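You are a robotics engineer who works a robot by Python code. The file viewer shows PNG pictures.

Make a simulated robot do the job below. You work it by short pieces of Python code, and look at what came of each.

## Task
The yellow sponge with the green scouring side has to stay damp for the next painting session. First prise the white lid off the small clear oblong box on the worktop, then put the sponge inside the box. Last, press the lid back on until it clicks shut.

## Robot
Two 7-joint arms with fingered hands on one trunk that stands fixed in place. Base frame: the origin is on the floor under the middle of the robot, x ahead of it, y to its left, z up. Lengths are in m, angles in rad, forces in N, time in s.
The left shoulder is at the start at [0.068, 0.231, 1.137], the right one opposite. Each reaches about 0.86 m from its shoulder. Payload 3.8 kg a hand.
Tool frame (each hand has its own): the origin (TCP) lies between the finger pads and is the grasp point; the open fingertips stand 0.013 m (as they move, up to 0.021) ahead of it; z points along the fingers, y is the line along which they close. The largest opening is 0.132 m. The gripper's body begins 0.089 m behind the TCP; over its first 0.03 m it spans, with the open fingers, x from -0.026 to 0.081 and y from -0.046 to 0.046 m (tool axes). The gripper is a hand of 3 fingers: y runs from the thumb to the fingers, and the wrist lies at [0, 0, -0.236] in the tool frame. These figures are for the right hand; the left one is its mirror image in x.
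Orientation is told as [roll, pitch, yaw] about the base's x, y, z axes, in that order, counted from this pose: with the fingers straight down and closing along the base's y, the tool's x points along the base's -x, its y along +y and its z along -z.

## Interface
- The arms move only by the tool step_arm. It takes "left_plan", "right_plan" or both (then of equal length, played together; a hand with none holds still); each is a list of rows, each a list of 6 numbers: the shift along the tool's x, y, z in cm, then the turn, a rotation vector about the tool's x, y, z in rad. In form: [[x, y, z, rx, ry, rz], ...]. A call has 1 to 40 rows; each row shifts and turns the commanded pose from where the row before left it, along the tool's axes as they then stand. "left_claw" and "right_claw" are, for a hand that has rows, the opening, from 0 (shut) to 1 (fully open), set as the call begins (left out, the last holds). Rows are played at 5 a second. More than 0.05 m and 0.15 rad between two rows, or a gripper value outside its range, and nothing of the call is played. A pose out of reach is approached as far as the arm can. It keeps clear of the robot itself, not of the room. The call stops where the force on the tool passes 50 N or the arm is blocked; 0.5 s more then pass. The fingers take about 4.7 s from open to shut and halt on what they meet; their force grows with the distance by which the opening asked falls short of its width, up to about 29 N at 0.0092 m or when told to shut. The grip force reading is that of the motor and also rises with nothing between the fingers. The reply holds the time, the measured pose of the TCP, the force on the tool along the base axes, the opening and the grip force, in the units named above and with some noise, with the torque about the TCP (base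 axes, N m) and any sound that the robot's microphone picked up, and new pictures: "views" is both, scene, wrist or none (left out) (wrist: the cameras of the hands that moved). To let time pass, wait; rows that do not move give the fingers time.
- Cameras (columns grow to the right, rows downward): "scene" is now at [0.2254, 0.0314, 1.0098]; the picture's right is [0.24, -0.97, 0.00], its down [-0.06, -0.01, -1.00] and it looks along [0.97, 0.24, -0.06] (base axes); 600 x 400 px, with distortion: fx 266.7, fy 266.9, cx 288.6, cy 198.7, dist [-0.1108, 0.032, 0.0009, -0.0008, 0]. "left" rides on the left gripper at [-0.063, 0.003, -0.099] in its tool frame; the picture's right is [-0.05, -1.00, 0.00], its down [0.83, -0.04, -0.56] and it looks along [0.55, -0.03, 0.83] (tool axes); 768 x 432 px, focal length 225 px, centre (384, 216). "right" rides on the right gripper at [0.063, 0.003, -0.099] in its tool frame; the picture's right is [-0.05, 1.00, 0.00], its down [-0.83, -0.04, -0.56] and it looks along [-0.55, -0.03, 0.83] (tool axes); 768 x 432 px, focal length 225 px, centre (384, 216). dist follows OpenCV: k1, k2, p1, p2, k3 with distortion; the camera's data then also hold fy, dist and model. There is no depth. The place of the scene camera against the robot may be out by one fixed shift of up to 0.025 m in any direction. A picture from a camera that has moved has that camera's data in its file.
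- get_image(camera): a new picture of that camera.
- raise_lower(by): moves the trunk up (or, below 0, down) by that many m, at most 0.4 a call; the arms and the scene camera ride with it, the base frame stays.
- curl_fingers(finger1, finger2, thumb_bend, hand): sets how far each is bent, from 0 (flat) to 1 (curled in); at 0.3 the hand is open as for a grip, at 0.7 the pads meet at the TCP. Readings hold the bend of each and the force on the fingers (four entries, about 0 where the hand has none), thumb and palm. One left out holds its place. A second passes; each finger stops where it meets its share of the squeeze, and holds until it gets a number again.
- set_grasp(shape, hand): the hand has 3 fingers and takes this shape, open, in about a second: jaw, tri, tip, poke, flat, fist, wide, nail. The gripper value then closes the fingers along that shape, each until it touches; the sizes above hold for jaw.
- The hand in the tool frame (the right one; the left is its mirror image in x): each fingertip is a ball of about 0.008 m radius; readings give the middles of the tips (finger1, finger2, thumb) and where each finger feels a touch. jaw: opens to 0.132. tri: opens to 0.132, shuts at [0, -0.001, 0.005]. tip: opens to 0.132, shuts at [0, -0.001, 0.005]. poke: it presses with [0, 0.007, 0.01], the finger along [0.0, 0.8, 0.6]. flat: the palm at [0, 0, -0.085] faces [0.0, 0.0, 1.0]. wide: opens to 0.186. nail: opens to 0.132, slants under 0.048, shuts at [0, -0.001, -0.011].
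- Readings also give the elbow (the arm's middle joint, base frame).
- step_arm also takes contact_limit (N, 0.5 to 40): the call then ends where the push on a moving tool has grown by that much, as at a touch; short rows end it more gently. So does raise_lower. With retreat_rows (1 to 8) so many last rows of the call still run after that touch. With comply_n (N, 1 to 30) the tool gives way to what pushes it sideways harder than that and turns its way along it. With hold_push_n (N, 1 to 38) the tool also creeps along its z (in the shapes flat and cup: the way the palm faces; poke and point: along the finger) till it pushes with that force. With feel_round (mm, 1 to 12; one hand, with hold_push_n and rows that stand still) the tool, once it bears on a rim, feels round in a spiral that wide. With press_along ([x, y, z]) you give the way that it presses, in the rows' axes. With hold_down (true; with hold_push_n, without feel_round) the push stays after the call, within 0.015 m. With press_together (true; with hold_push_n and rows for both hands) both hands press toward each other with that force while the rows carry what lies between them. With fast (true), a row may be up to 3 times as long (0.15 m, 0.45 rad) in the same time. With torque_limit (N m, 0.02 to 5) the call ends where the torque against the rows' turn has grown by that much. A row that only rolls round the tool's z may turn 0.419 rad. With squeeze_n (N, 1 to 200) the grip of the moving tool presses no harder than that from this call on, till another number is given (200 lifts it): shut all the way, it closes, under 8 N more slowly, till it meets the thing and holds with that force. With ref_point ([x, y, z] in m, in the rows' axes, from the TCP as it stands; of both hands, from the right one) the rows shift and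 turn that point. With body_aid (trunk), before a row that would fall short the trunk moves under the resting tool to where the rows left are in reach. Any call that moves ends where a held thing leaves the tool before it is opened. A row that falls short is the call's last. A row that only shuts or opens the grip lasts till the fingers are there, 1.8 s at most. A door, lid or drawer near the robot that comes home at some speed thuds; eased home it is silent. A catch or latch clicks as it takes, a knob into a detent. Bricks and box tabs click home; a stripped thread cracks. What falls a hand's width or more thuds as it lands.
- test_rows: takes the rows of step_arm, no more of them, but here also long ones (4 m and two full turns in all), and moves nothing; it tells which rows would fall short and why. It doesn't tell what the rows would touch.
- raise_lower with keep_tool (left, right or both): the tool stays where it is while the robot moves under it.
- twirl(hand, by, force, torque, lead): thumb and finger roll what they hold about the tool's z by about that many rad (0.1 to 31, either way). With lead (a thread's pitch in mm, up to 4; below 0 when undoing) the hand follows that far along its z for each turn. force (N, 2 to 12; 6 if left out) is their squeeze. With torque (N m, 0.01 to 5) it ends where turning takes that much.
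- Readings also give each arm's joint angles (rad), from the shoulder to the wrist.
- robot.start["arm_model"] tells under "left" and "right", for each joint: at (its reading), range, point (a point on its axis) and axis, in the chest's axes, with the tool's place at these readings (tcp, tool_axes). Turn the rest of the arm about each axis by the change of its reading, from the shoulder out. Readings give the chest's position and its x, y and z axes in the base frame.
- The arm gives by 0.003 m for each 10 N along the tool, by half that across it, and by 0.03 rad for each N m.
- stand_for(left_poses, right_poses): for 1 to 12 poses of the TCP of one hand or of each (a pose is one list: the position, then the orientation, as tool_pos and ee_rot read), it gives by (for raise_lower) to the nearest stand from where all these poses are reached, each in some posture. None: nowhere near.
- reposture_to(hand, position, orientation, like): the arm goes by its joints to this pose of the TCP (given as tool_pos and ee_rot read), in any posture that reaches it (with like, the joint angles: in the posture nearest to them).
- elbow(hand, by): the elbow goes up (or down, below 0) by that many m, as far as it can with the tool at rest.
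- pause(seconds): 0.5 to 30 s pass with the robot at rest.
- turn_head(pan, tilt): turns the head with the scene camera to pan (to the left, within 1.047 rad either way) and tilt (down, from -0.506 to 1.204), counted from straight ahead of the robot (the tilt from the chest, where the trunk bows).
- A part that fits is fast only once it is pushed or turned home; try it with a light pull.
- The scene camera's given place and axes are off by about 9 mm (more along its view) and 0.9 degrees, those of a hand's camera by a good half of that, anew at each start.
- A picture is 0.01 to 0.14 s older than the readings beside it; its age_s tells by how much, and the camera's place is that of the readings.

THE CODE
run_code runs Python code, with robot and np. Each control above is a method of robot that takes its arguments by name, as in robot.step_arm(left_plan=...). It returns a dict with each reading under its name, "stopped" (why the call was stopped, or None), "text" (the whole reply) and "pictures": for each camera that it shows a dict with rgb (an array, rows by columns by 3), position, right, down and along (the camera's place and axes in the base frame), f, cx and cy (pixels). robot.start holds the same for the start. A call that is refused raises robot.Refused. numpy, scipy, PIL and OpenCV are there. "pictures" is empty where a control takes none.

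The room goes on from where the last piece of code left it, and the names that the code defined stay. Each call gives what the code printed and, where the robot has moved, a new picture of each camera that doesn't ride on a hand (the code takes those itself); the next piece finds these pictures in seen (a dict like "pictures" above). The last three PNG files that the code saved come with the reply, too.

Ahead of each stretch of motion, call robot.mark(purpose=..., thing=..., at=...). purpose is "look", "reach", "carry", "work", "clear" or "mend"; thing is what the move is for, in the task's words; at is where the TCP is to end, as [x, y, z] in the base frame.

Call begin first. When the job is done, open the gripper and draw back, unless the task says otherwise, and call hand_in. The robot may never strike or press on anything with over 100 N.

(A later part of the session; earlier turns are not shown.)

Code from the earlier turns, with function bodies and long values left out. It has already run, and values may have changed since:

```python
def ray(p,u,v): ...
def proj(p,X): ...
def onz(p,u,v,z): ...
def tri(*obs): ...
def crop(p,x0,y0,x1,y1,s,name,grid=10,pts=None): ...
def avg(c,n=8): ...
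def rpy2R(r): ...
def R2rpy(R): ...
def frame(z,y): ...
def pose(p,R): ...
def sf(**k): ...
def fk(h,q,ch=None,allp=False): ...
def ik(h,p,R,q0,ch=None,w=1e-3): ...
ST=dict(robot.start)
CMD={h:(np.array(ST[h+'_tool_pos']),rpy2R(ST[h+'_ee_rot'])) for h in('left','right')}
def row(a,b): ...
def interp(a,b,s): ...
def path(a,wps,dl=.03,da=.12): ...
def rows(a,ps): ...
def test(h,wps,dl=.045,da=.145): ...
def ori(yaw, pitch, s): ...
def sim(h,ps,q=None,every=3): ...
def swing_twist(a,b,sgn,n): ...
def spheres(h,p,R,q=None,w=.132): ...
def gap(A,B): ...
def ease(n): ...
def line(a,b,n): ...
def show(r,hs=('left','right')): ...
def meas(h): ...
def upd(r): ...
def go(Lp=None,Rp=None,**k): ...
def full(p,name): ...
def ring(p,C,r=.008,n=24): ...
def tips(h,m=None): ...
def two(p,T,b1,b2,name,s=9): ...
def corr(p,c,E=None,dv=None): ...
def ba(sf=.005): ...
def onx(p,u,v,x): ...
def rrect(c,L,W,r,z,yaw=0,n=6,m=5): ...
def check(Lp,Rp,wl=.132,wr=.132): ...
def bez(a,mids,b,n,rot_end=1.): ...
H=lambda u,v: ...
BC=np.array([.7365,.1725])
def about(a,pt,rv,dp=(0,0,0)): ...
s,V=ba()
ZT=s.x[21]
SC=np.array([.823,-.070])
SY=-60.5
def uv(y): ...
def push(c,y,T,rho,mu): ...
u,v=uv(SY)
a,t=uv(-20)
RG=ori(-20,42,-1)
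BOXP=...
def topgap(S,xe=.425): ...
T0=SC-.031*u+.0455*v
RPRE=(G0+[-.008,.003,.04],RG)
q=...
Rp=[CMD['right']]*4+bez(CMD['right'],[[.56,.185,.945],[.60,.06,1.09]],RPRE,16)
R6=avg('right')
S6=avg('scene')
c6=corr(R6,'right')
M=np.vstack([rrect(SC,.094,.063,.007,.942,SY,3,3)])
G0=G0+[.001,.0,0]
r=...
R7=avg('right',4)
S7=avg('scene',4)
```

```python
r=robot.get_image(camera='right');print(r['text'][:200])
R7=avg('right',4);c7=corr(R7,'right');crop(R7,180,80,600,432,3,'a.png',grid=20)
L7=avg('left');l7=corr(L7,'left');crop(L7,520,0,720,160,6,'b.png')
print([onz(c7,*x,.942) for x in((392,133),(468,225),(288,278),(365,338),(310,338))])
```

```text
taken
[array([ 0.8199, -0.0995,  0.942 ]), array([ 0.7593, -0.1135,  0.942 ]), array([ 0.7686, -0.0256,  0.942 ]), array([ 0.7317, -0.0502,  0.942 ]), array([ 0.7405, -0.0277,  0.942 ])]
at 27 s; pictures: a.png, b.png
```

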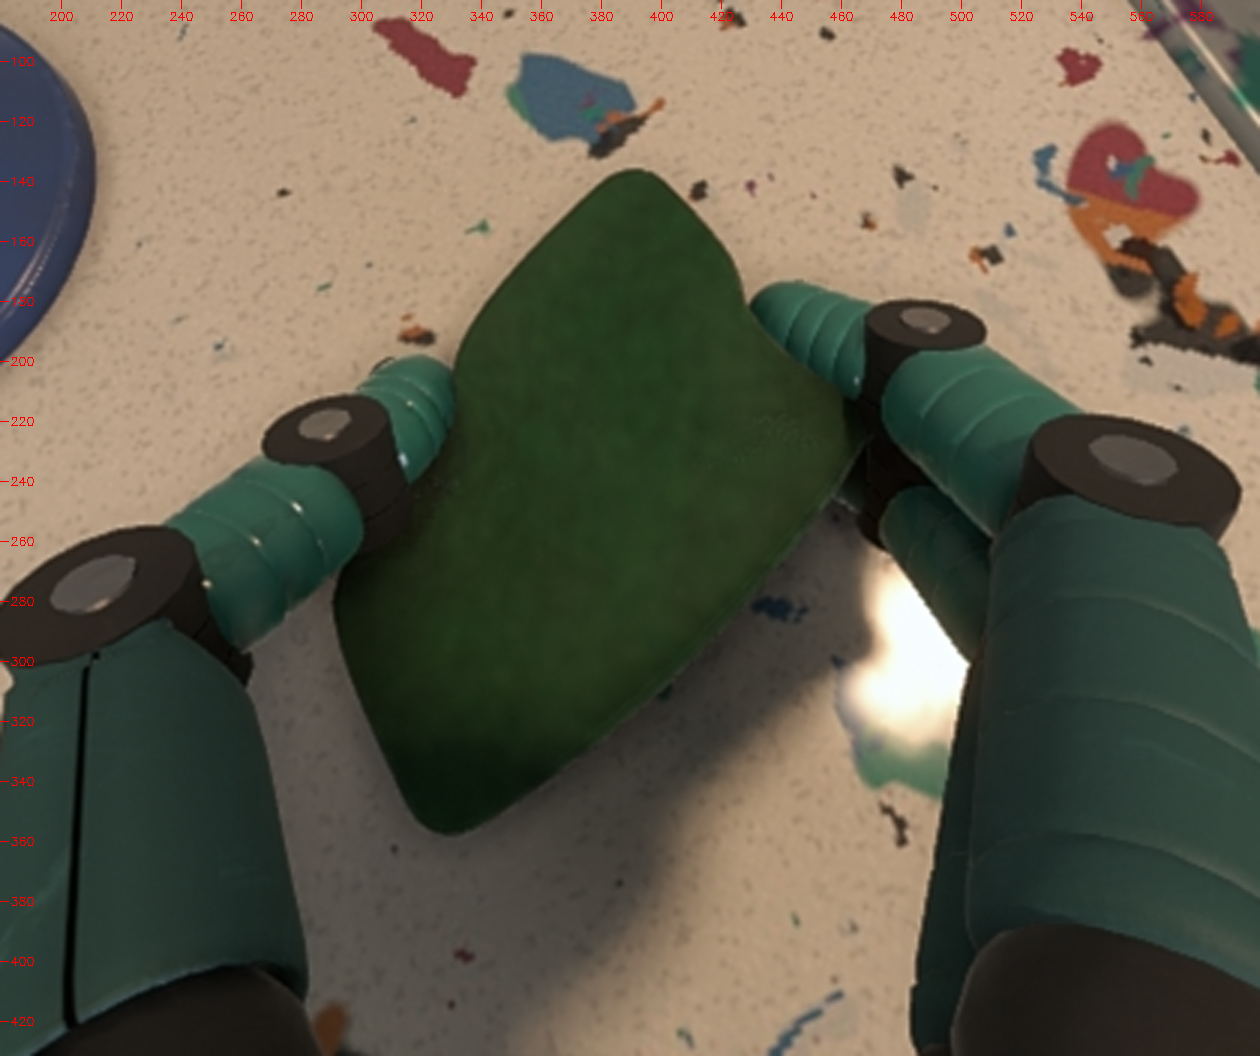

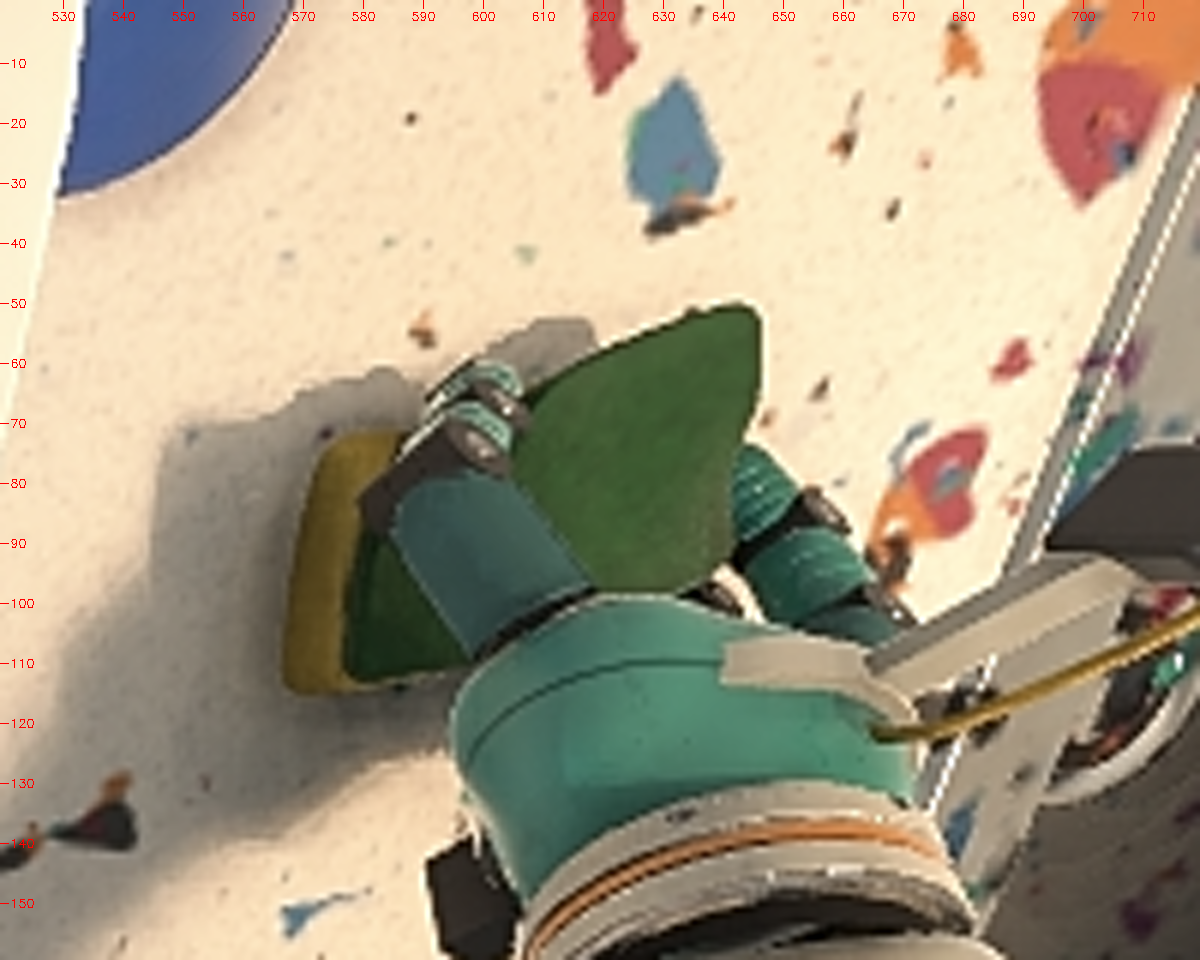

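```python
robot.mark(purpose='carry',thing='yellow sponge',at=[.74,.175,.99])
W1=(np.array([.765,-.05,.985]),ori(-8,42,-1))
Rp=[CMD['right']]*3+bez(CMD['right'],[CMD['right'][0]+[0,0,.035]],W1,5)
r=go(None,Rp,right_claw=.52);print(tips('right'))
R8=avg('right',4);c8=corr(R8,'right');crop(R8,180,80,600,432,3,'a.png',grid=20)
S8=avg('scene',4);s8=corr(S8,'scene');crop(S8,340,130,460,230,10,'b.png')
L8=avg('left',4);l8=corr(L8,'left');crop(L8,520,0,720,180,6,'c.png')
```

```text
t 29.2 stopped None []
left {'tool_pos': [0.6311, 0.2858, 1.2252], 'ee_rot': [0.003, -0.28, -0.001], 'contact_force': [0.1, 0.3, -0.6], 'moment': [-0.02, 0.04, -0.03], 'gripper_width': 0.0891, 'finger_force': 21.9, 'shape': 'jaw', 'bend': [0.43, 0.43, 0.43], 'finger forces': [11.1, 11.1, 0.0, 0.0, 22.1, 0.1], 'fingertips': [[-0.0116, 0.053, 0.0052], [0.012, 0.0531, 0.0063], [0.0007, -0.0565, 0.0043]], 'touch': [[-0.0123, 0.0478, 0.0042], [0.0107, 0.0472, 0.0045], [0.0002, -0.0503, 0.0015]], 'joint angles': [2.489, 1.037, -1.531, 0.836, -1.339, 1.794, -1.222], 'elbow': [0.3129, 0.359, 1.3066]}
right {'tool_pos': [0.7636, -0.0494, 0.9844], 'ee_rot': [0.008, 0.841, 3.009], 'contact_force': [0.2, 0.4, -0.3], 'moment': [-0.01, 0.01, -0.01], 'gripper_width': 0.055, 'finger_force': 0.5, 'shape': 'jaw', 'bend': [0.55, 0.51, 0.53], 'finger forces': [0.0, 0.0, 0.1, 0.1, 0.0, 0.0], 'fingertips': [[0.0123, 0.0318, 0.0048], [-0.0119, 0.0391, 0.0063], [-0.0003, -0.037, 0.0034]], 'joint angles': [1.571, 0.154, -0.239, 1.119, -0.052, -1.501, 2.222], 'elbow': [0.3724, -0.1784, 1.0019], "joints allow a turn about the tool's z of": [1.222, -5.934]}
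[[ 0.7709 -0.0825  0.9905]
 [ 0.755  -0.0877  0.9715]
 [ 0.771  -0.0131  0.9817]]
at 29 s; pictures: scene, a.png, b.png, c.png
```

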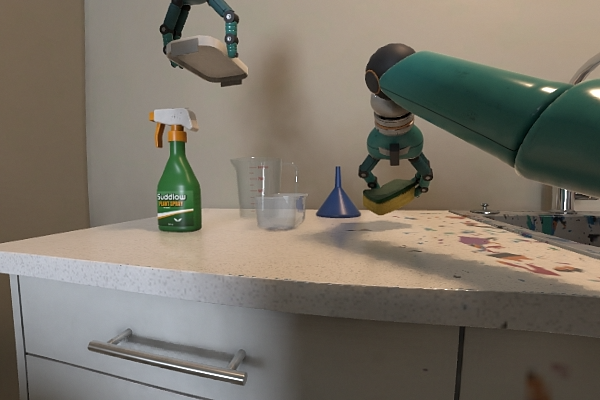

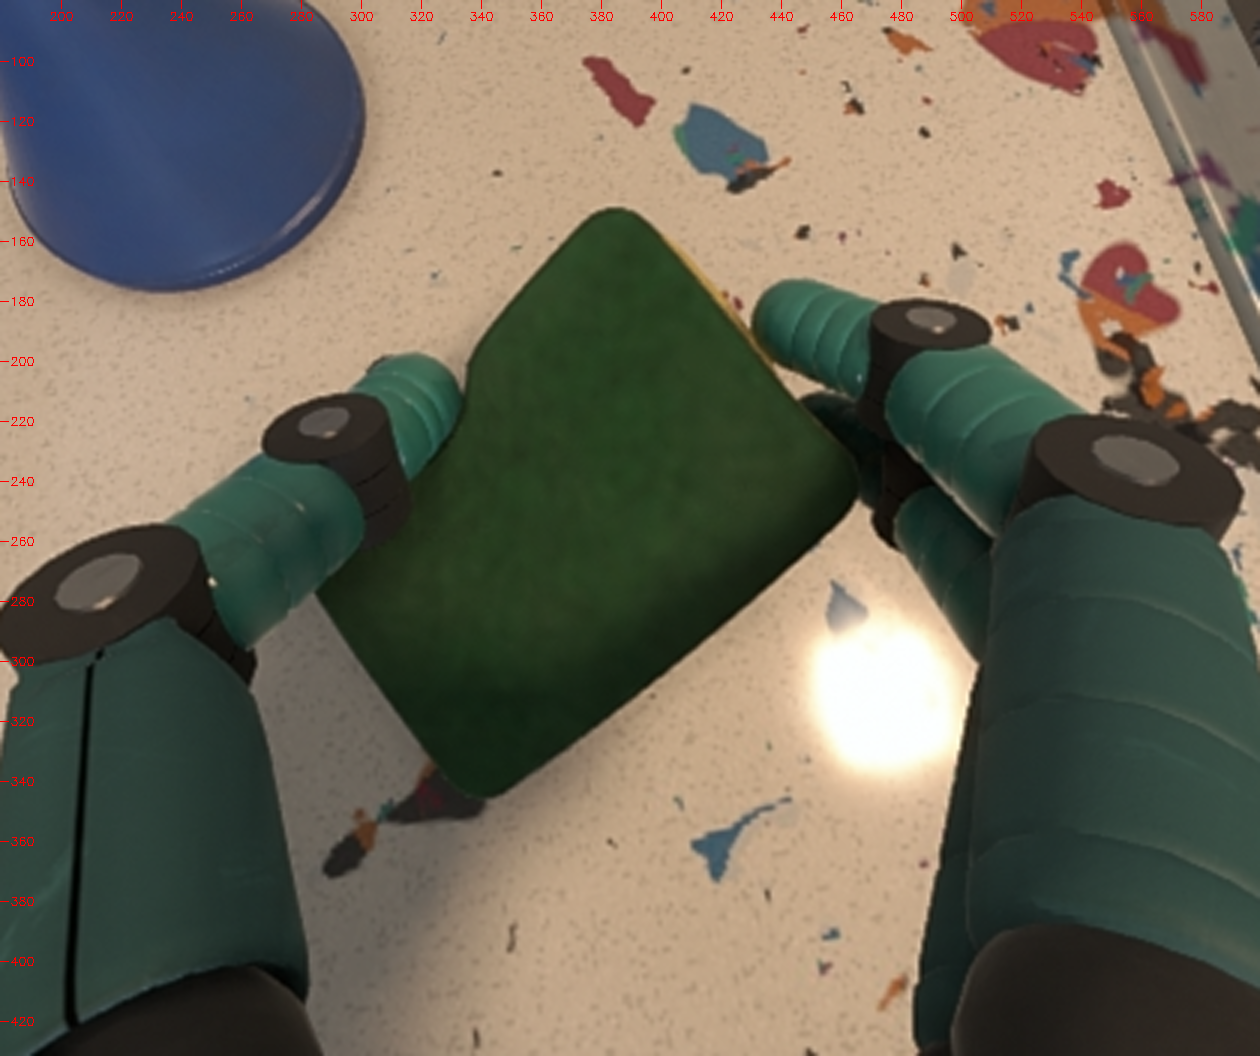

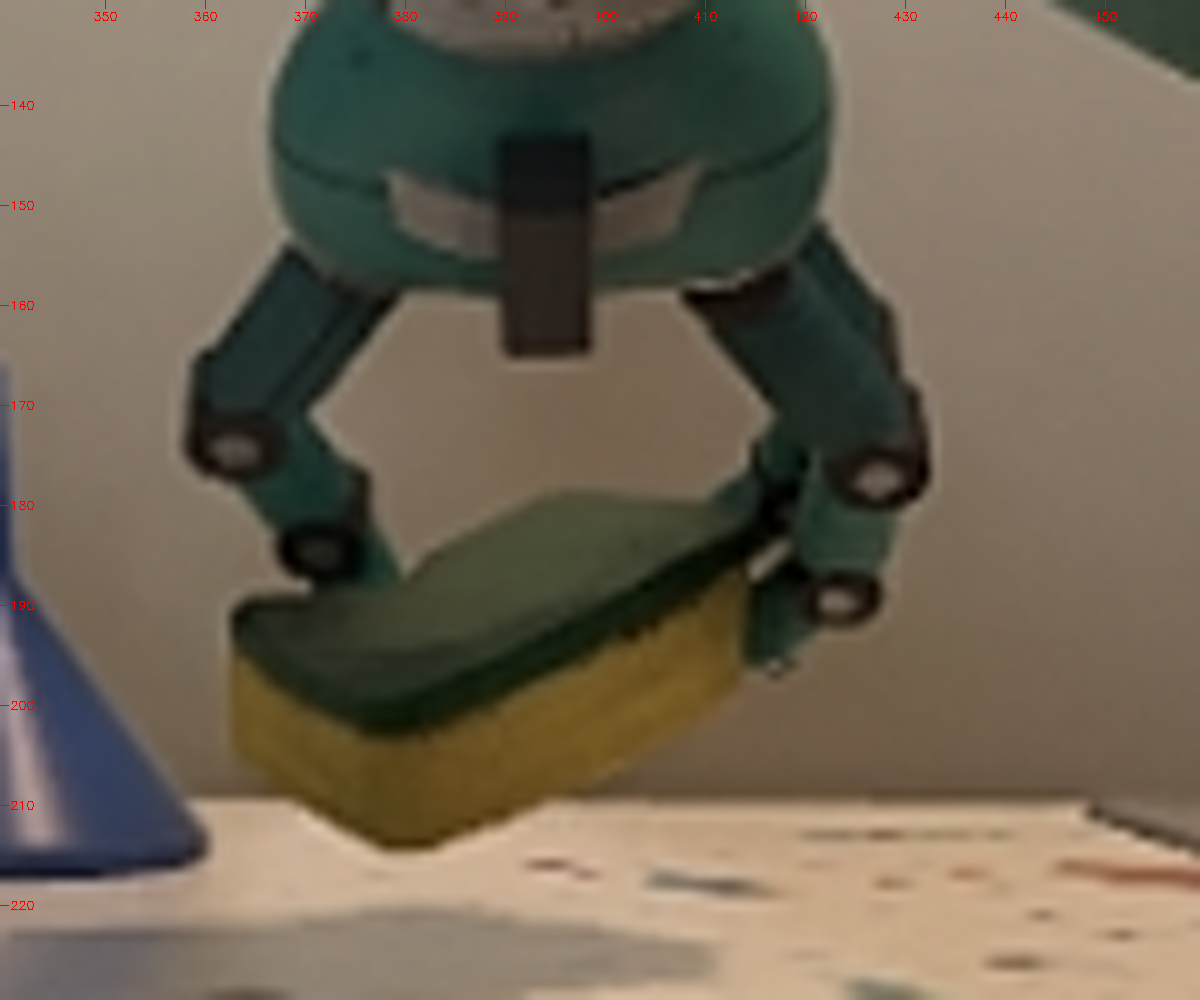

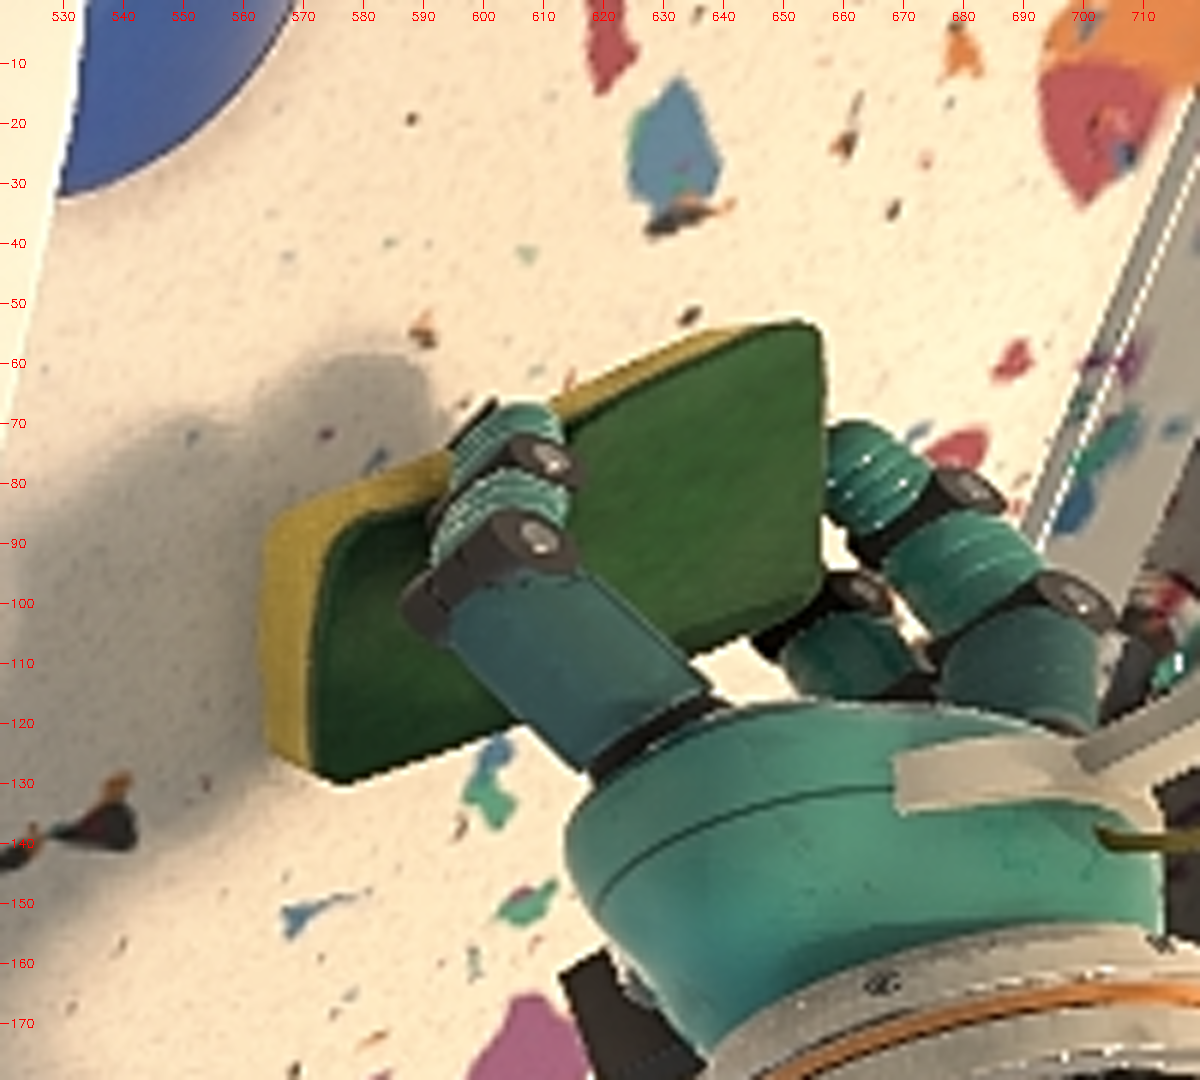

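```python
Cn={'A':[(c8,386,145),(s8,396,178.3),(l8,656,52)],'B':[(c8,469,241),(s8,417,180),(l8,656,100)],'C':[(c8,339,349),(s8,378,200),(l8,572,131)],'D':[(s8,362.5,190),(l8,575,86)],'Cb':[(s8,379,214.7),(l8,564,124)],'Db':[(s8,362.5,205),(l8,563,85)]}
CN={}
for k,o in Cn.items():CN[k],e=tri(*o);print(k,CN[k],e)
A,B,C,D=[CN[k] for k in 'ABCD']
us=(A+B-C-D)/2;vs=(A+D-B-C)/2
for w in(us,vs):print(np.linalg.norm(w),np.degrees(np.arctan2(w[1],w[0])),np.degrees(np.arcsin(w[2]/np.linalg.norm(w))))
print((A+B+C+D)/4)
```

```text
A [ 0.7917 -0.0566  1.0019] [0.0013, 0.0005, 0.0015]
B [ 0.7397 -0.0858  0.9969] [0.0014, 0.0017, 0.0021]
C [ 0.6979 -0.0119  0.9613] [0.0013, 0.0019, 0.0023]
D [0.7547 0.0146 0.9777] [0.0025, 0.0025]
Cb [ 0.7095 -0.0147  0.9353] [0.001, 0.001]
Db [0.7623 0.013  0.9483] [0.0009, 0.0009]
0.08777707248976785 -61.52437989904426 19.893923466101885
0.06207293580346278 27.095523853437626 9.879306443437521
[ 0.746  -0.0349  0.9844]
at 29 s; pictures: none, as the robot has not moved
```

```python
W2=(np.array([.705,-.045,.939]),ori(22,42,-1))
robot.mark(purpose='mend',thing='yellow sponge: set it down to grip it squarely',at=list(W2[0]))
Rp=bez(CMD['right'],[[.715,-.045,.975]],W2,9,.8)
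r=go(None,Rp)
if not r['stopped']:
    r=go(None,[W2]*5,right_claw=.95)
print(tips('right'))
R9=avg('right',4);c9=corr(R9,'right');crop(R9,180,80,600,432,3,'a.png',grid=20)
```

```text
t 31.4 stopped None []
left {'tool_pos': [0.631, 0.2857, 1.2253], 'ee_rot': [0.003, -0.28, -0.001], 'contact_force': [-0.4, -0.3, 0.5], 'moment': [0.02, -0.01, 0.03], 'gripper_width': 0.0891, 'finger_force': 21.9, 'shape': 'jaw', 'bend': [0.43, 0.43, 0.43], 'finger forces': [11.1, 11.1, 0.0, 0.0, 22.2, 0.0], 'fingertips': [[-0.0116, 0.053, 0.0052], [0.012, 0.0531, 0.0063], [0.0007, -0.0565, 0.0043]], 'touch': [[-0.0123, 0.0481, 0.005], [0.0113, 0.0472, 0.0049], [0.0001, -0.0501, 0.0025]], 'joint angles': [2.487, 1.037, -1.531, 0.838, -1.339, 1.792, -1.222], 'elbow': [0.3129, 0.359, 1.3066]}
right {'tool_pos': [0.7047, -0.0459, 0.9396], 'ee_rot': [0.0, 0.839, -2.758], 'contact_force': [0.4, -0.5, 0.9], 'moment': [0.05, 0.02, -0.01], 'gripper_width': 0.0555, 'finger_force': 0.9, 'shape': 'jaw', 'bend': [0.55, 0.51, 0.53], 'finger forces': [0.0, 0.0, 0.0, 0.0, 0.0, 0.1], 'fingertips': [[0.0123, 0.0318, 0.0048], [-0.0121, 0.0399, 0.0064], [0.0, -0.0376, 0.0053]], 'joint angles': [1.272, 0.276, -0.194, 1.538, 0.347, -1.452, 1.77], 'elbow': [0.3366, -0.2446, 0.9244], "joints allow a turn about the tool's z of": [1.92, -6.283]}
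t 33.4 stopped None []
left {'tool_pos': [0.6311, 0.2859, 1.2252], 'ee_rot': [0.003, -0.28, -0.001], 'contact_force': [-0.1, 0.0, -0.1], 'mean force': [0.03, -0.15, -0.3], 'moment': [-0.03, 0.0, 0.02], 'gripper_width': 0.0891, 'finger_force': 22.2, 'shape': 'jaw', 'bend': [0.43, 0.43, 0.43], 'finger forces': [11.1, 11.1, 0.0, 0.0, 22.2, 0.0], 'fingertips': [[-0.0116, 0.053, 0.0052], [0.012, 0.0531, 0.0063], [0.0007, -0.0565, 0.0043]], 'touch': [[-0.0124, 0.048, 0.0048], [0.0104, 0.0474, 0.0051], [0.0005, -0.0497, 0.002]], 'joint angles': [2.487, 1.037, -1.531, 0.836, -1.339, 1.792, -1.222], 'elbow': [0.3129, 0.359, 1.3066]}
right {'tool_pos': [0.7044, -0.045, 0.9386], 'ee_rot': [0.0, 0.838, -2.755], 'contact_force': [0.1, 0.0, 0.3], 'mean force': [0.26, -0.13, 0.44], 'moment': [0.01, -0.01, -0.02], 'gripper_width': 0.1248, 'finger_force': 0.0, 'shape': 'jaw', 'bend': [0.32, 0.32, 0.32], 'finger forces': [0.0, 0.0, 0.0, 0.0, 0.1, 0.0], 'fingertips': [[0.0123, 0.0704, 0.0052], [-0.0116, 0.0699, 0.0045], [-0.0004, -0.0723, 0.0033]], 'joint angles': [1.271, 0.276, -0.195, 1.538, 0.347, -1.452, 1.77], 'elbow': [0.3374, -0.2452, 0.9241], "joints allow a turn about the tool's z of": [1.92, -6.283]}
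[[ 0.7421 -0.1056  0.9443]
 [ 0.7267 -0.1114  0.927 ]
 [ 0.6792  0.0228  0.9361]]
at 33 s; pictures: scene, a.png
```

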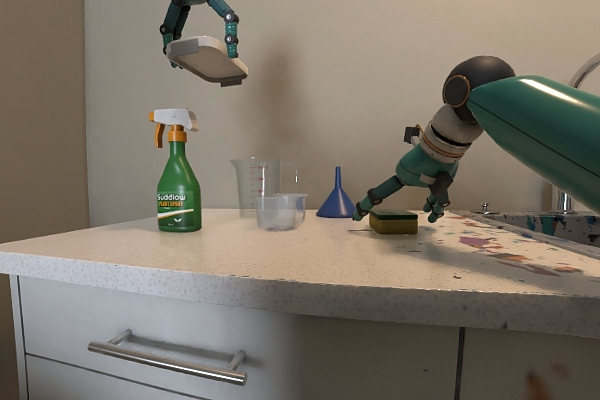

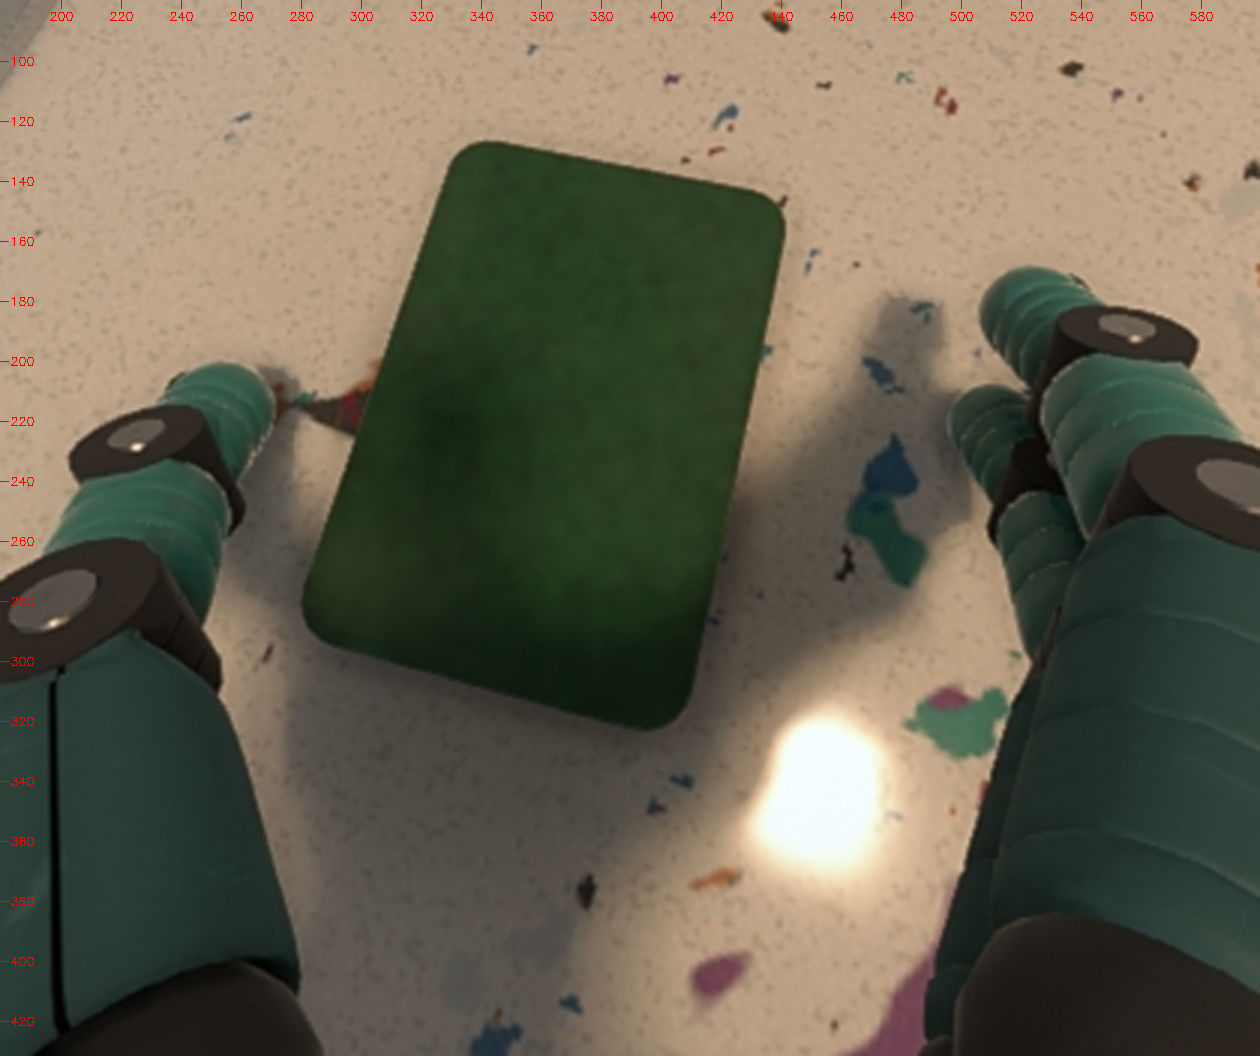

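```python
A,B,C,D=[onz(c9,*x,.942) for x in((332.5,124.5),(443.5,145),(406.5,326.5),(277,291))]
us=(A+B-C-D)/2;vs=(A+D-B-C)/2;SC=((A+B+C+D)/4)[:2];SY=np.degrees(np.arctan2(us[1],us[0]));print(SC,SY,np.linalg.norm(us),np.linalg.norm(vs),np.degrees(np.arctan2(vs[1],vs[0])))
u,v=uv(SY)
GP=(np.r_[SC+.014*u,.934],ori(SY,66,-1))
Rp=line(CMD['right'],GP,6);check(None,Rp,.097,.1)
for pit,x in((30,.73),(33,.73),(36,.73),(36,.74)):
    PL=(np.array([x,.172,.995]),ori(0,pit,-1));PP=(PL[0]+[0,0,.055],PL[1])
    print(pit,x);check(None,Rp+bez(GP,[GP[0]+[0,0,.11],[.71,.06,1.06]],PP,12)+line(PP,PL,4),.097,.05)
```

```text
[ 0.7023 -0.0366] 6.5494395660713085 0.09466688860626175 0.06425293841518101 96.54126156617558
gaps hands,bottle,jug,funnel,top [ 0.2215  0.055   0.1877  0.1251 -0.0271] [5 0 5 5 0]
L [ 2.4865  1.0421 -1.5296  0.8458 -1.3371  1.7904 -1.2181] [[0.3143 0.3578 1.3059]
 [0.5648 0.285  1.4522]]
R [ 1.6473  0.1761 -0.1901  0.943   0.2986 -1.6915  1.9566] [[ 0.3814 -0.1784  1.0289]
 [ 0.6207 -0.0459  1.1499]]
every row is in reach
right fingertips at the last pose, as now bent (base frame): [[0.736, -0.104, 0.934], [0.714, -0.106, 0.924], [0.709, 0.036, 0.93]]
30 0.73
gaps hands,bottle,jug,funnel,top [ 0.054   0.055   0.0471  0.127  -0.0271] [17  0 21 21  0]
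L [ 2.4865  1.0421 -1.5296  0.8458 -1.3371  1.7904 -1.2181] [[0.3143 0.3578 1.3059]
 [0.5648 0.285  1.4522]]
R [ 1.8344 -0.1749 -0.4867  0.6377 -0.1801 -1.1945  2.5717] [[ 0.3375 -0.0548  1.0609]
 [ 0.5253  0.172   1.1132]]
every row is in reach
right fingertips at the last pose, as now bent (base frame): [[0.739, 0.1, 1.003], [0.728, 0.101, 0.982], [0.733, 0.243, 0.993]]
33 0.73
gaps hands,bottle,jug,funnel,top [ 0.0543  0.055   0.0472  0.1264 -0.0271] [17  0 21 21  0]
L [ 2.4865  1.0421 -1.5296  0.8458 -1.3371  1.7904 -1.2181] [[0.3143 0.3578 1.3059]
 [0.5648 0.285  1.4522]]
R [ 1.8837 -0.1824 -0.4541  0.5663 -0.1291 -1.1922  2.5418] [[ 0.3366 -0.0494  1.0753]
 [ 0.5318  0.172   1.1237]]
every row is in reach
right fingertips at the last pose, as now bent (base frame): [[0.74, 0.1, 1.002], [0.727, 0.101, 0.982], [0.733, 0.243, 0.993]]
36 0.73
gaps hands,bottle,jug,funnel,top [ 0.0458  0.055   0.0473  0.1259 -0.0271] [17  0 21 21  0]
L [ 2.4865  1.0421 -1.5296  0.8458 -1.3371  1.7904 -1.2181] [[0.3143 0.3578 1.3059]
 [0.5648 0.285  1.4522]]
R [ 1.9473 -0.193  -0.4192  0.465  -0.0762 -1.1752  2.5134] [[ 0.334  -0.0423  1.0937]
 [ 0.5388  0.172   1.1339]]
every row is in reach
right fingertips at the last pose, as now bent (base frame): [[0.74, 0.1, 1.001], [0.726, 0.101, 0.982], [0.733, 0.243, 0.992]]
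36 0.74
gaps hands,bottle,jug,funnel,top [ 0.0398  0.055   0.0385  0.1179 -0.0271] [17  0 21 21  0]
L [ 2.4865  1.0421 -1.5296  0.8458 -1.3371  1.7904 -1.2181] [[0.3143 0.3578 1.3059]
 [0.5648 0.285  1.4522]]
R [ 2.0953 -0.2084 -0.658   0.187   0.2157 -1.0136  2.5553] [[ 0.3209 -0.0236  1.1293]
 [ 0.548   0.1709  1.1335]]
right hand would fall short: row 18 (row 18: the arm is stretched; short by 0.006 m and 0.0 rad; another posture of the arm reaches the last pose; with body_aid the robot looks for a place from which the rows are in reach)
right fingertips at the last pose, as now bent (base frame): [[0.75, 0.101, 1.002], [0.736, 0.102, 0.982], [0.743, 0.244, 0.992]]
at 33 s; pictures: scene
```

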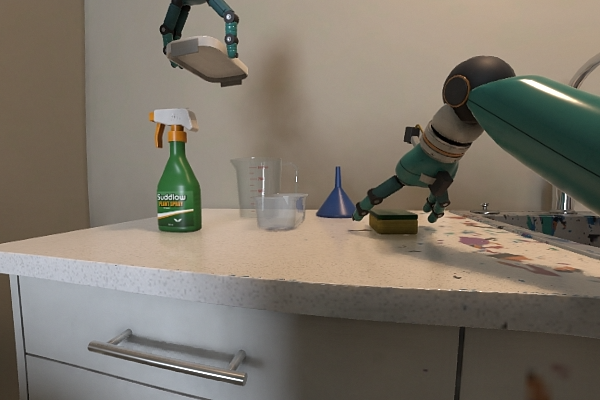

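```python
GP=(np.r_[SC+.014*u,.933],ori(SY,66,-1))
robot.mark(purpose='reach',thing='yellow sponge',at=list(GP[0]))
r=go(None,line(CMD['right'],GP,6),right_claw=.78)
if not r['stopped']:
    r=go(None,[GP]*5,right_claw=.32,squeeze_n=8)
print(tips('right'))
R10=avg('right',4);crop(R10,180,80,600,432,3,'a.png',grid=20)
S10=avg('scene',4);crop(S10,340,160,460,250,10,'b.png')
```

```text
t 35.1 stopped None []
left {'tool_pos': [0.631, 0.2858, 1.2251], 'ee_rot': [0.003, -0.28, -0.001], 'contact_force': [0.8, -0.1, -0.5], 'moment': [0.01, 0.0, -0.01], 'gripper_width': 0.0891, 'finger_force': 22.4, 'shape': 'jaw', 'bend': [0.43, 0.43, 0.43], 'finger forces': [11.2, 11.1, 0.0, 0.0, 22.2, 0.0], 'fingertips': [[-0.0116, 0.053, 0.0052], [0.012, 0.0531, 0.0063], [0.0007, -0.0565, 0.0043]], 'touch': [[-0.0134, 0.0482, 0.0053], [0.0111, 0.0469, 0.0049], [-0.0004, -0.0505, 0.0018]], 'joint angles': [2.487, 1.037, -1.531, 0.838, -1.339, 1.792, -1.222], 'elbow': [0.3129, 0.359, 1.3066]}
right {'tool_pos': [0.7157, -0.0356, 0.9327], 'ee_rot': [0.003, 0.416, -3.029], 'contact_force': [-0.1, 0.7, -0.3], 'moment': [0.02, 0.0, -0.02], 'gripper_width': 0.1012, 'finger_force': 0.0, 'shape': 'jaw', 'bend': [0.39, 0.39, 0.39], 'finger forces': [0.0, 0.0, 0.0, 0.0, 0.0, 0.0], 'fingertips': [[0.0117, 0.0593, 0.0045], [-0.0117, 0.0593, 0.0053], [0.0005, -0.0608, 0.0036]], 'joint angles': [1.641, 0.173, -0.18, 0.949, 0.286, -1.698, 1.953], 'elbow': [0.3812, -0.1784, 1.0256], "joints allow a turn about the tool's z of": [1.396, -5.236]}
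t 37.8 stopped None []
left {'tool_pos': [0.631, 0.2859, 1.2252], 'ee_rot': [0.003, -0.28, -0.001], 'contact_force': [1.1, -0.3, -0.5], 'mean force': [0.17, -0.01, -0.3], 'moment': [0.0, 0.02, 0.0], 'gripper_width': 0.0893, 'finger_force': 22.1, 'shape': 'jaw', 'bend': [0.43, 0.43, 0.43], 'finger forces': [11.2, 11.2, 0.1, 0.1, 22.3, 0.0], 'fingertips': [[-0.0116, 0.053, 0.0052], [0.012, 0.0531, 0.0063], [0.0007, -0.0565, 0.0043]], 'touch': [[-0.012, 0.048, 0.005], [0.0104, 0.0478, 0.0058], [-0.0001, -0.0498, 0.0022]], 'joint angles': [2.487, 1.037, -1.531, 0.836, -1.339, 1.792, -1.222], 'elbow': [0.3129, 0.359, 1.3066]}
right {'tool_pos': [0.7154, -0.0355, 0.9339], 'ee_rot': [0.003, 0.418, -3.027], 'contact_force': [0.3, 0.4, 0.9], 'mean force': [0.03, -0.07, 0.12], 'moment': [0.0, 0.0, -0.04], 'gripper_width': 0.0423, 'finger_force': 1.4, 'shape': 'jaw', 'bend': [0.59, 0.59, 0.55], 'finger forces': [0.1, 0.0, 0.0, 0.0, 0.0, 0.1], 'fingertips': [[0.0125, 0.0262, 0.0064], [-0.0126, 0.0262, 0.0058], [0.0002, -0.0346, 0.0036]], 'joint angles': [1.639, 0.173, -0.18, 0.956, 0.286, -1.7, 1.953], 'elbow': [0.3817, -0.1766, 1.0265], "joints allow a turn about the tool's z of": [1.396, -5.236]}
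[[ 0.7323 -0.0599  0.9332]
 [ 0.7093 -0.0626  0.9236]
 [ 0.7131 -0.0009  0.9306]]
at 38 s; pictures: scene, a.png, b.png
```

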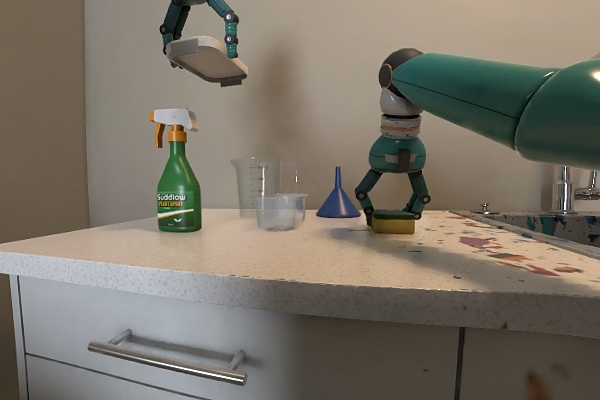

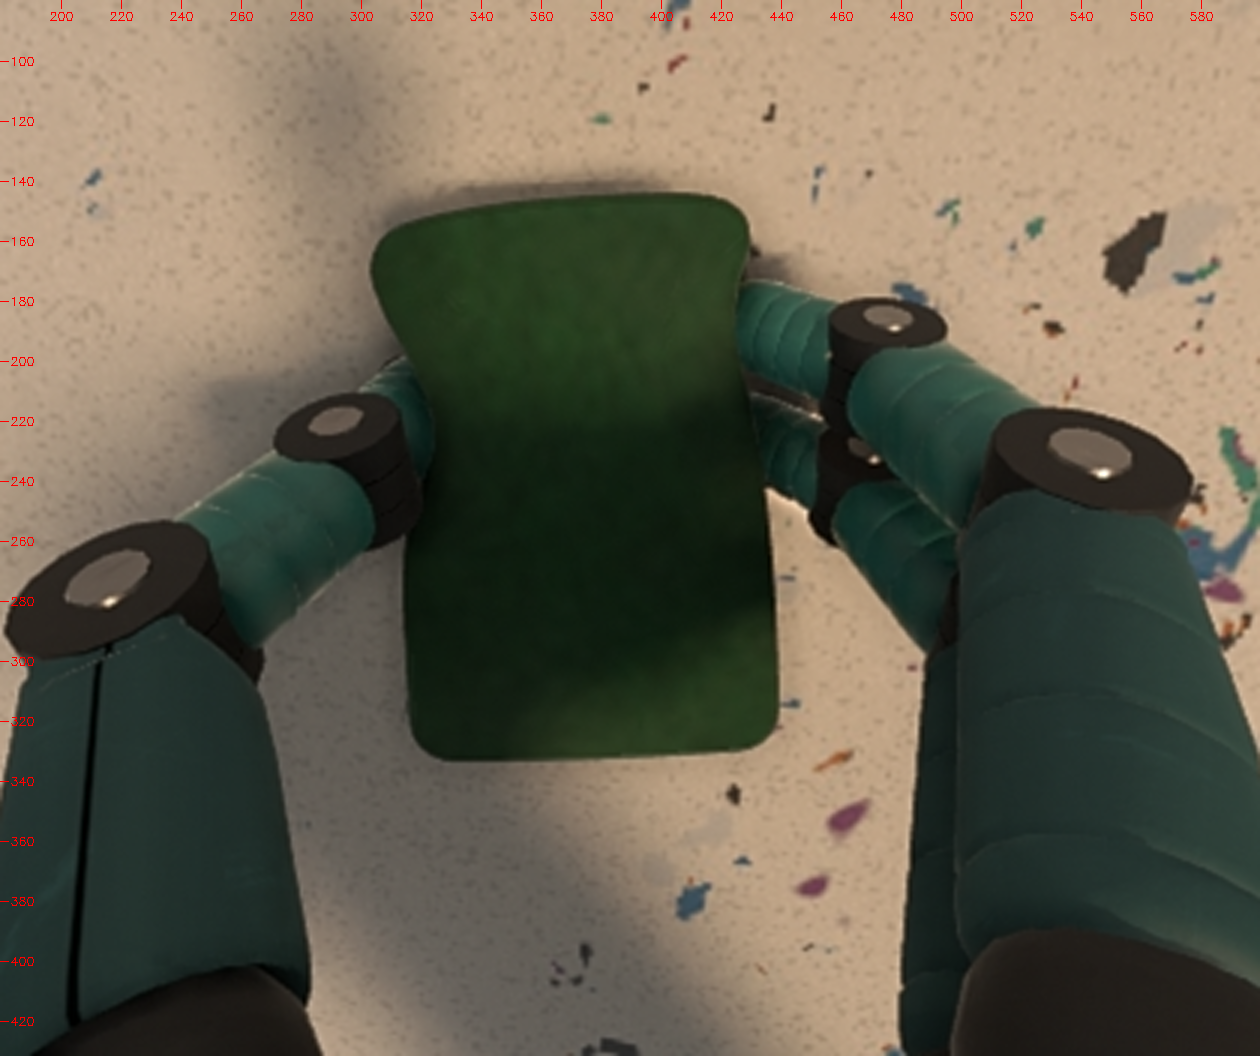

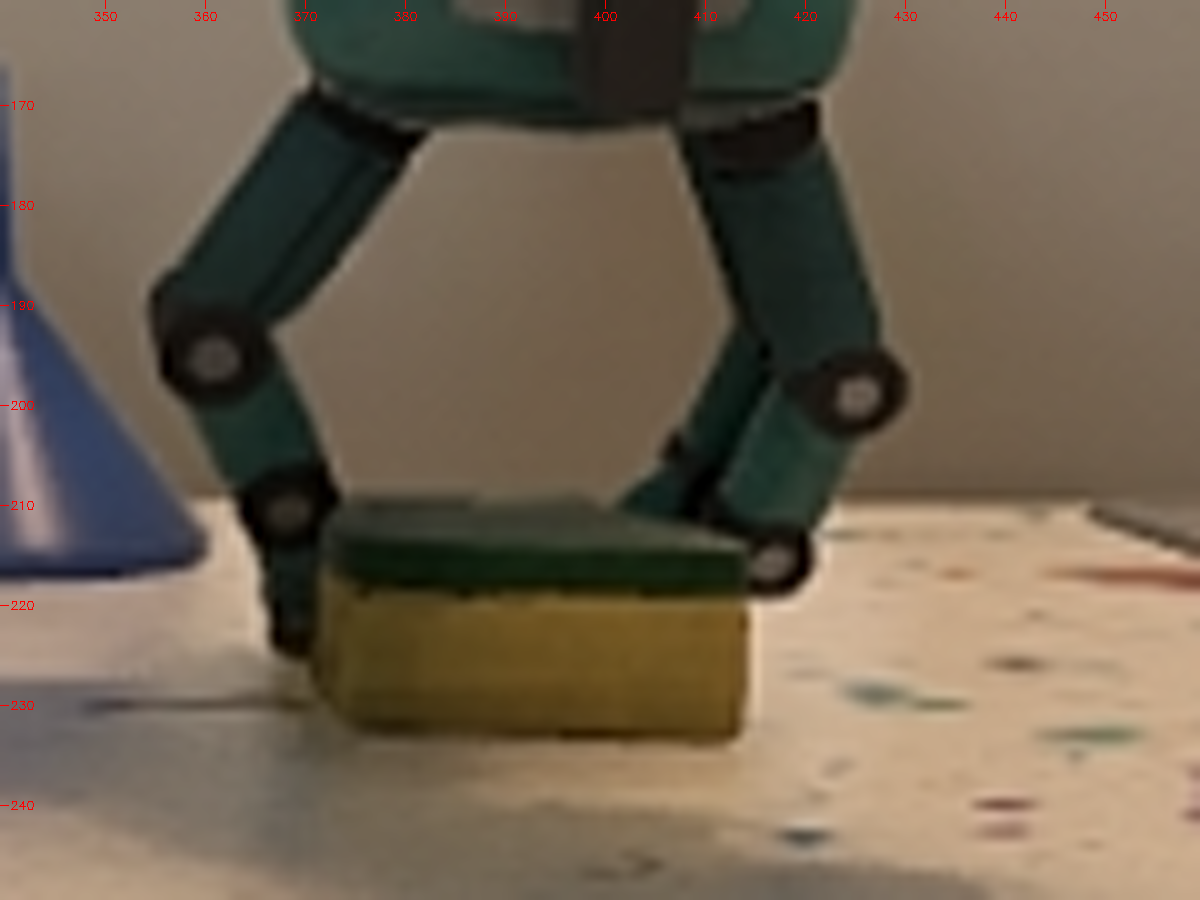

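```python
PP=(np.array([.73,.171,1.05]),ori(2,32,-1))
Rp=bez(GP,[GP[0]+[0,0,.12],[.715,.08,1.075]],PP,14)
check(None,Rp,.097,.05)
robot.mark(purpose='carry',thing='yellow sponge: into the clear box',at=[.733,.171,.995])
r=go(None,Rp);print(tips('right'))
R11=avg('right');c11=corr(R11,'right');RIM=rrect(BC,.154,.088,.02,.972,0)
crop(R11,220,60,560,400,3,'a.png',grid=20,pts=proj(c11,RIM))
S11=avg('scene');s11=corr(S11,'scene');crop(S11,225,125,335,245,9,'b.png')
```

```text
gaps hands,bottle,jug,funnel,top [0.0561 0.055  0.0498 0.1313 0.0144] [13  0 13  0  0]
L [ 2.4864  1.0418 -1.5296  0.8453 -1.3371  1.7904 -1.2183] [[0.3143 0.3577 1.306 ]
 [0.5648 0.285  1.4522]]
R [ 1.9352 -0.1476 -0.406   0.6391 -0.0924 -1.2516  2.4505] [[ 0.3429 -0.0549  1.0936]
 [ 0.5297  0.164   1.1752]]
every row is in reach
right fingertips at the last pose, as now bent (base frame): [[0.741, 0.145, 1.057], [0.729, 0.145, 1.036], [0.731, 0.206, 1.048]]
t 41.2 stopped None []
left {'tool_pos': [0.6311, 0.2856, 1.2252], 'ee_rot': [0.003, -0.28, -0.002], 'contact_force': [0.6, 1.4, -0.5], 'moment': [-0.02, 0.02, 0.01], 'gripper_width': 0.0893, 'finger_force': 21.7, 'shape': 'jaw', 'bend': [0.43, 0.43, 0.43], 'finger forces': [11.1, 11.2, 0.0, 0.0, 22.3, 0.0], 'fingertips': [[-0.0116, 0.053, 0.0052], [0.012, 0.0531, 0.0063], [0.0007, -0.0565, 0.0043]], 'touch': [[-0.0125, 0.0484, 0.005], [0.0114, 0.0478, 0.0051], [0.0001, -0.05, 0.0022]], 'joint angles': [2.489, 1.037, -1.531, 0.836, -1.339, 1.794, -1.222], 'elbow': [0.3129, 0.359, 1.3066]}
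right {'tool_pos': [0.7281, 0.1696, 1.0494], 'ee_rot': [0.007, 1.017, -3.104], 'contact_force': [-0.8, -0.4, -0.2], 'moment': [0.0, 0.0, 0.0], 'gripper_width': 0.0427, 'finger_force': 1.7, 'shape': 'jaw', 'bend': [0.6, 0.59, 0.54], 'finger forces': [0.0, 0.1, 0.0, 0.0, 0.1, 0.0], 'fingertips': [[0.0118, 0.0252, 0.0049], [-0.0124, 0.0265, 0.0048], [0.0002, -0.0346, 0.0036]], 'joint angles': [1.915, -0.148, -0.394, 0.679, -0.119, -1.274, 2.442], 'elbow': [0.3426, -0.0571, 1.0861], "joints allow a turn about the tool's z of": [0.698, -5.934]}
[[0.7393 0.1448 1.057 ]
 [0.7265 0.143  1.0364]
 [0.7302 0.2043 1.0475]]
at 41 s; pictures: scene, a.png, b.png
```

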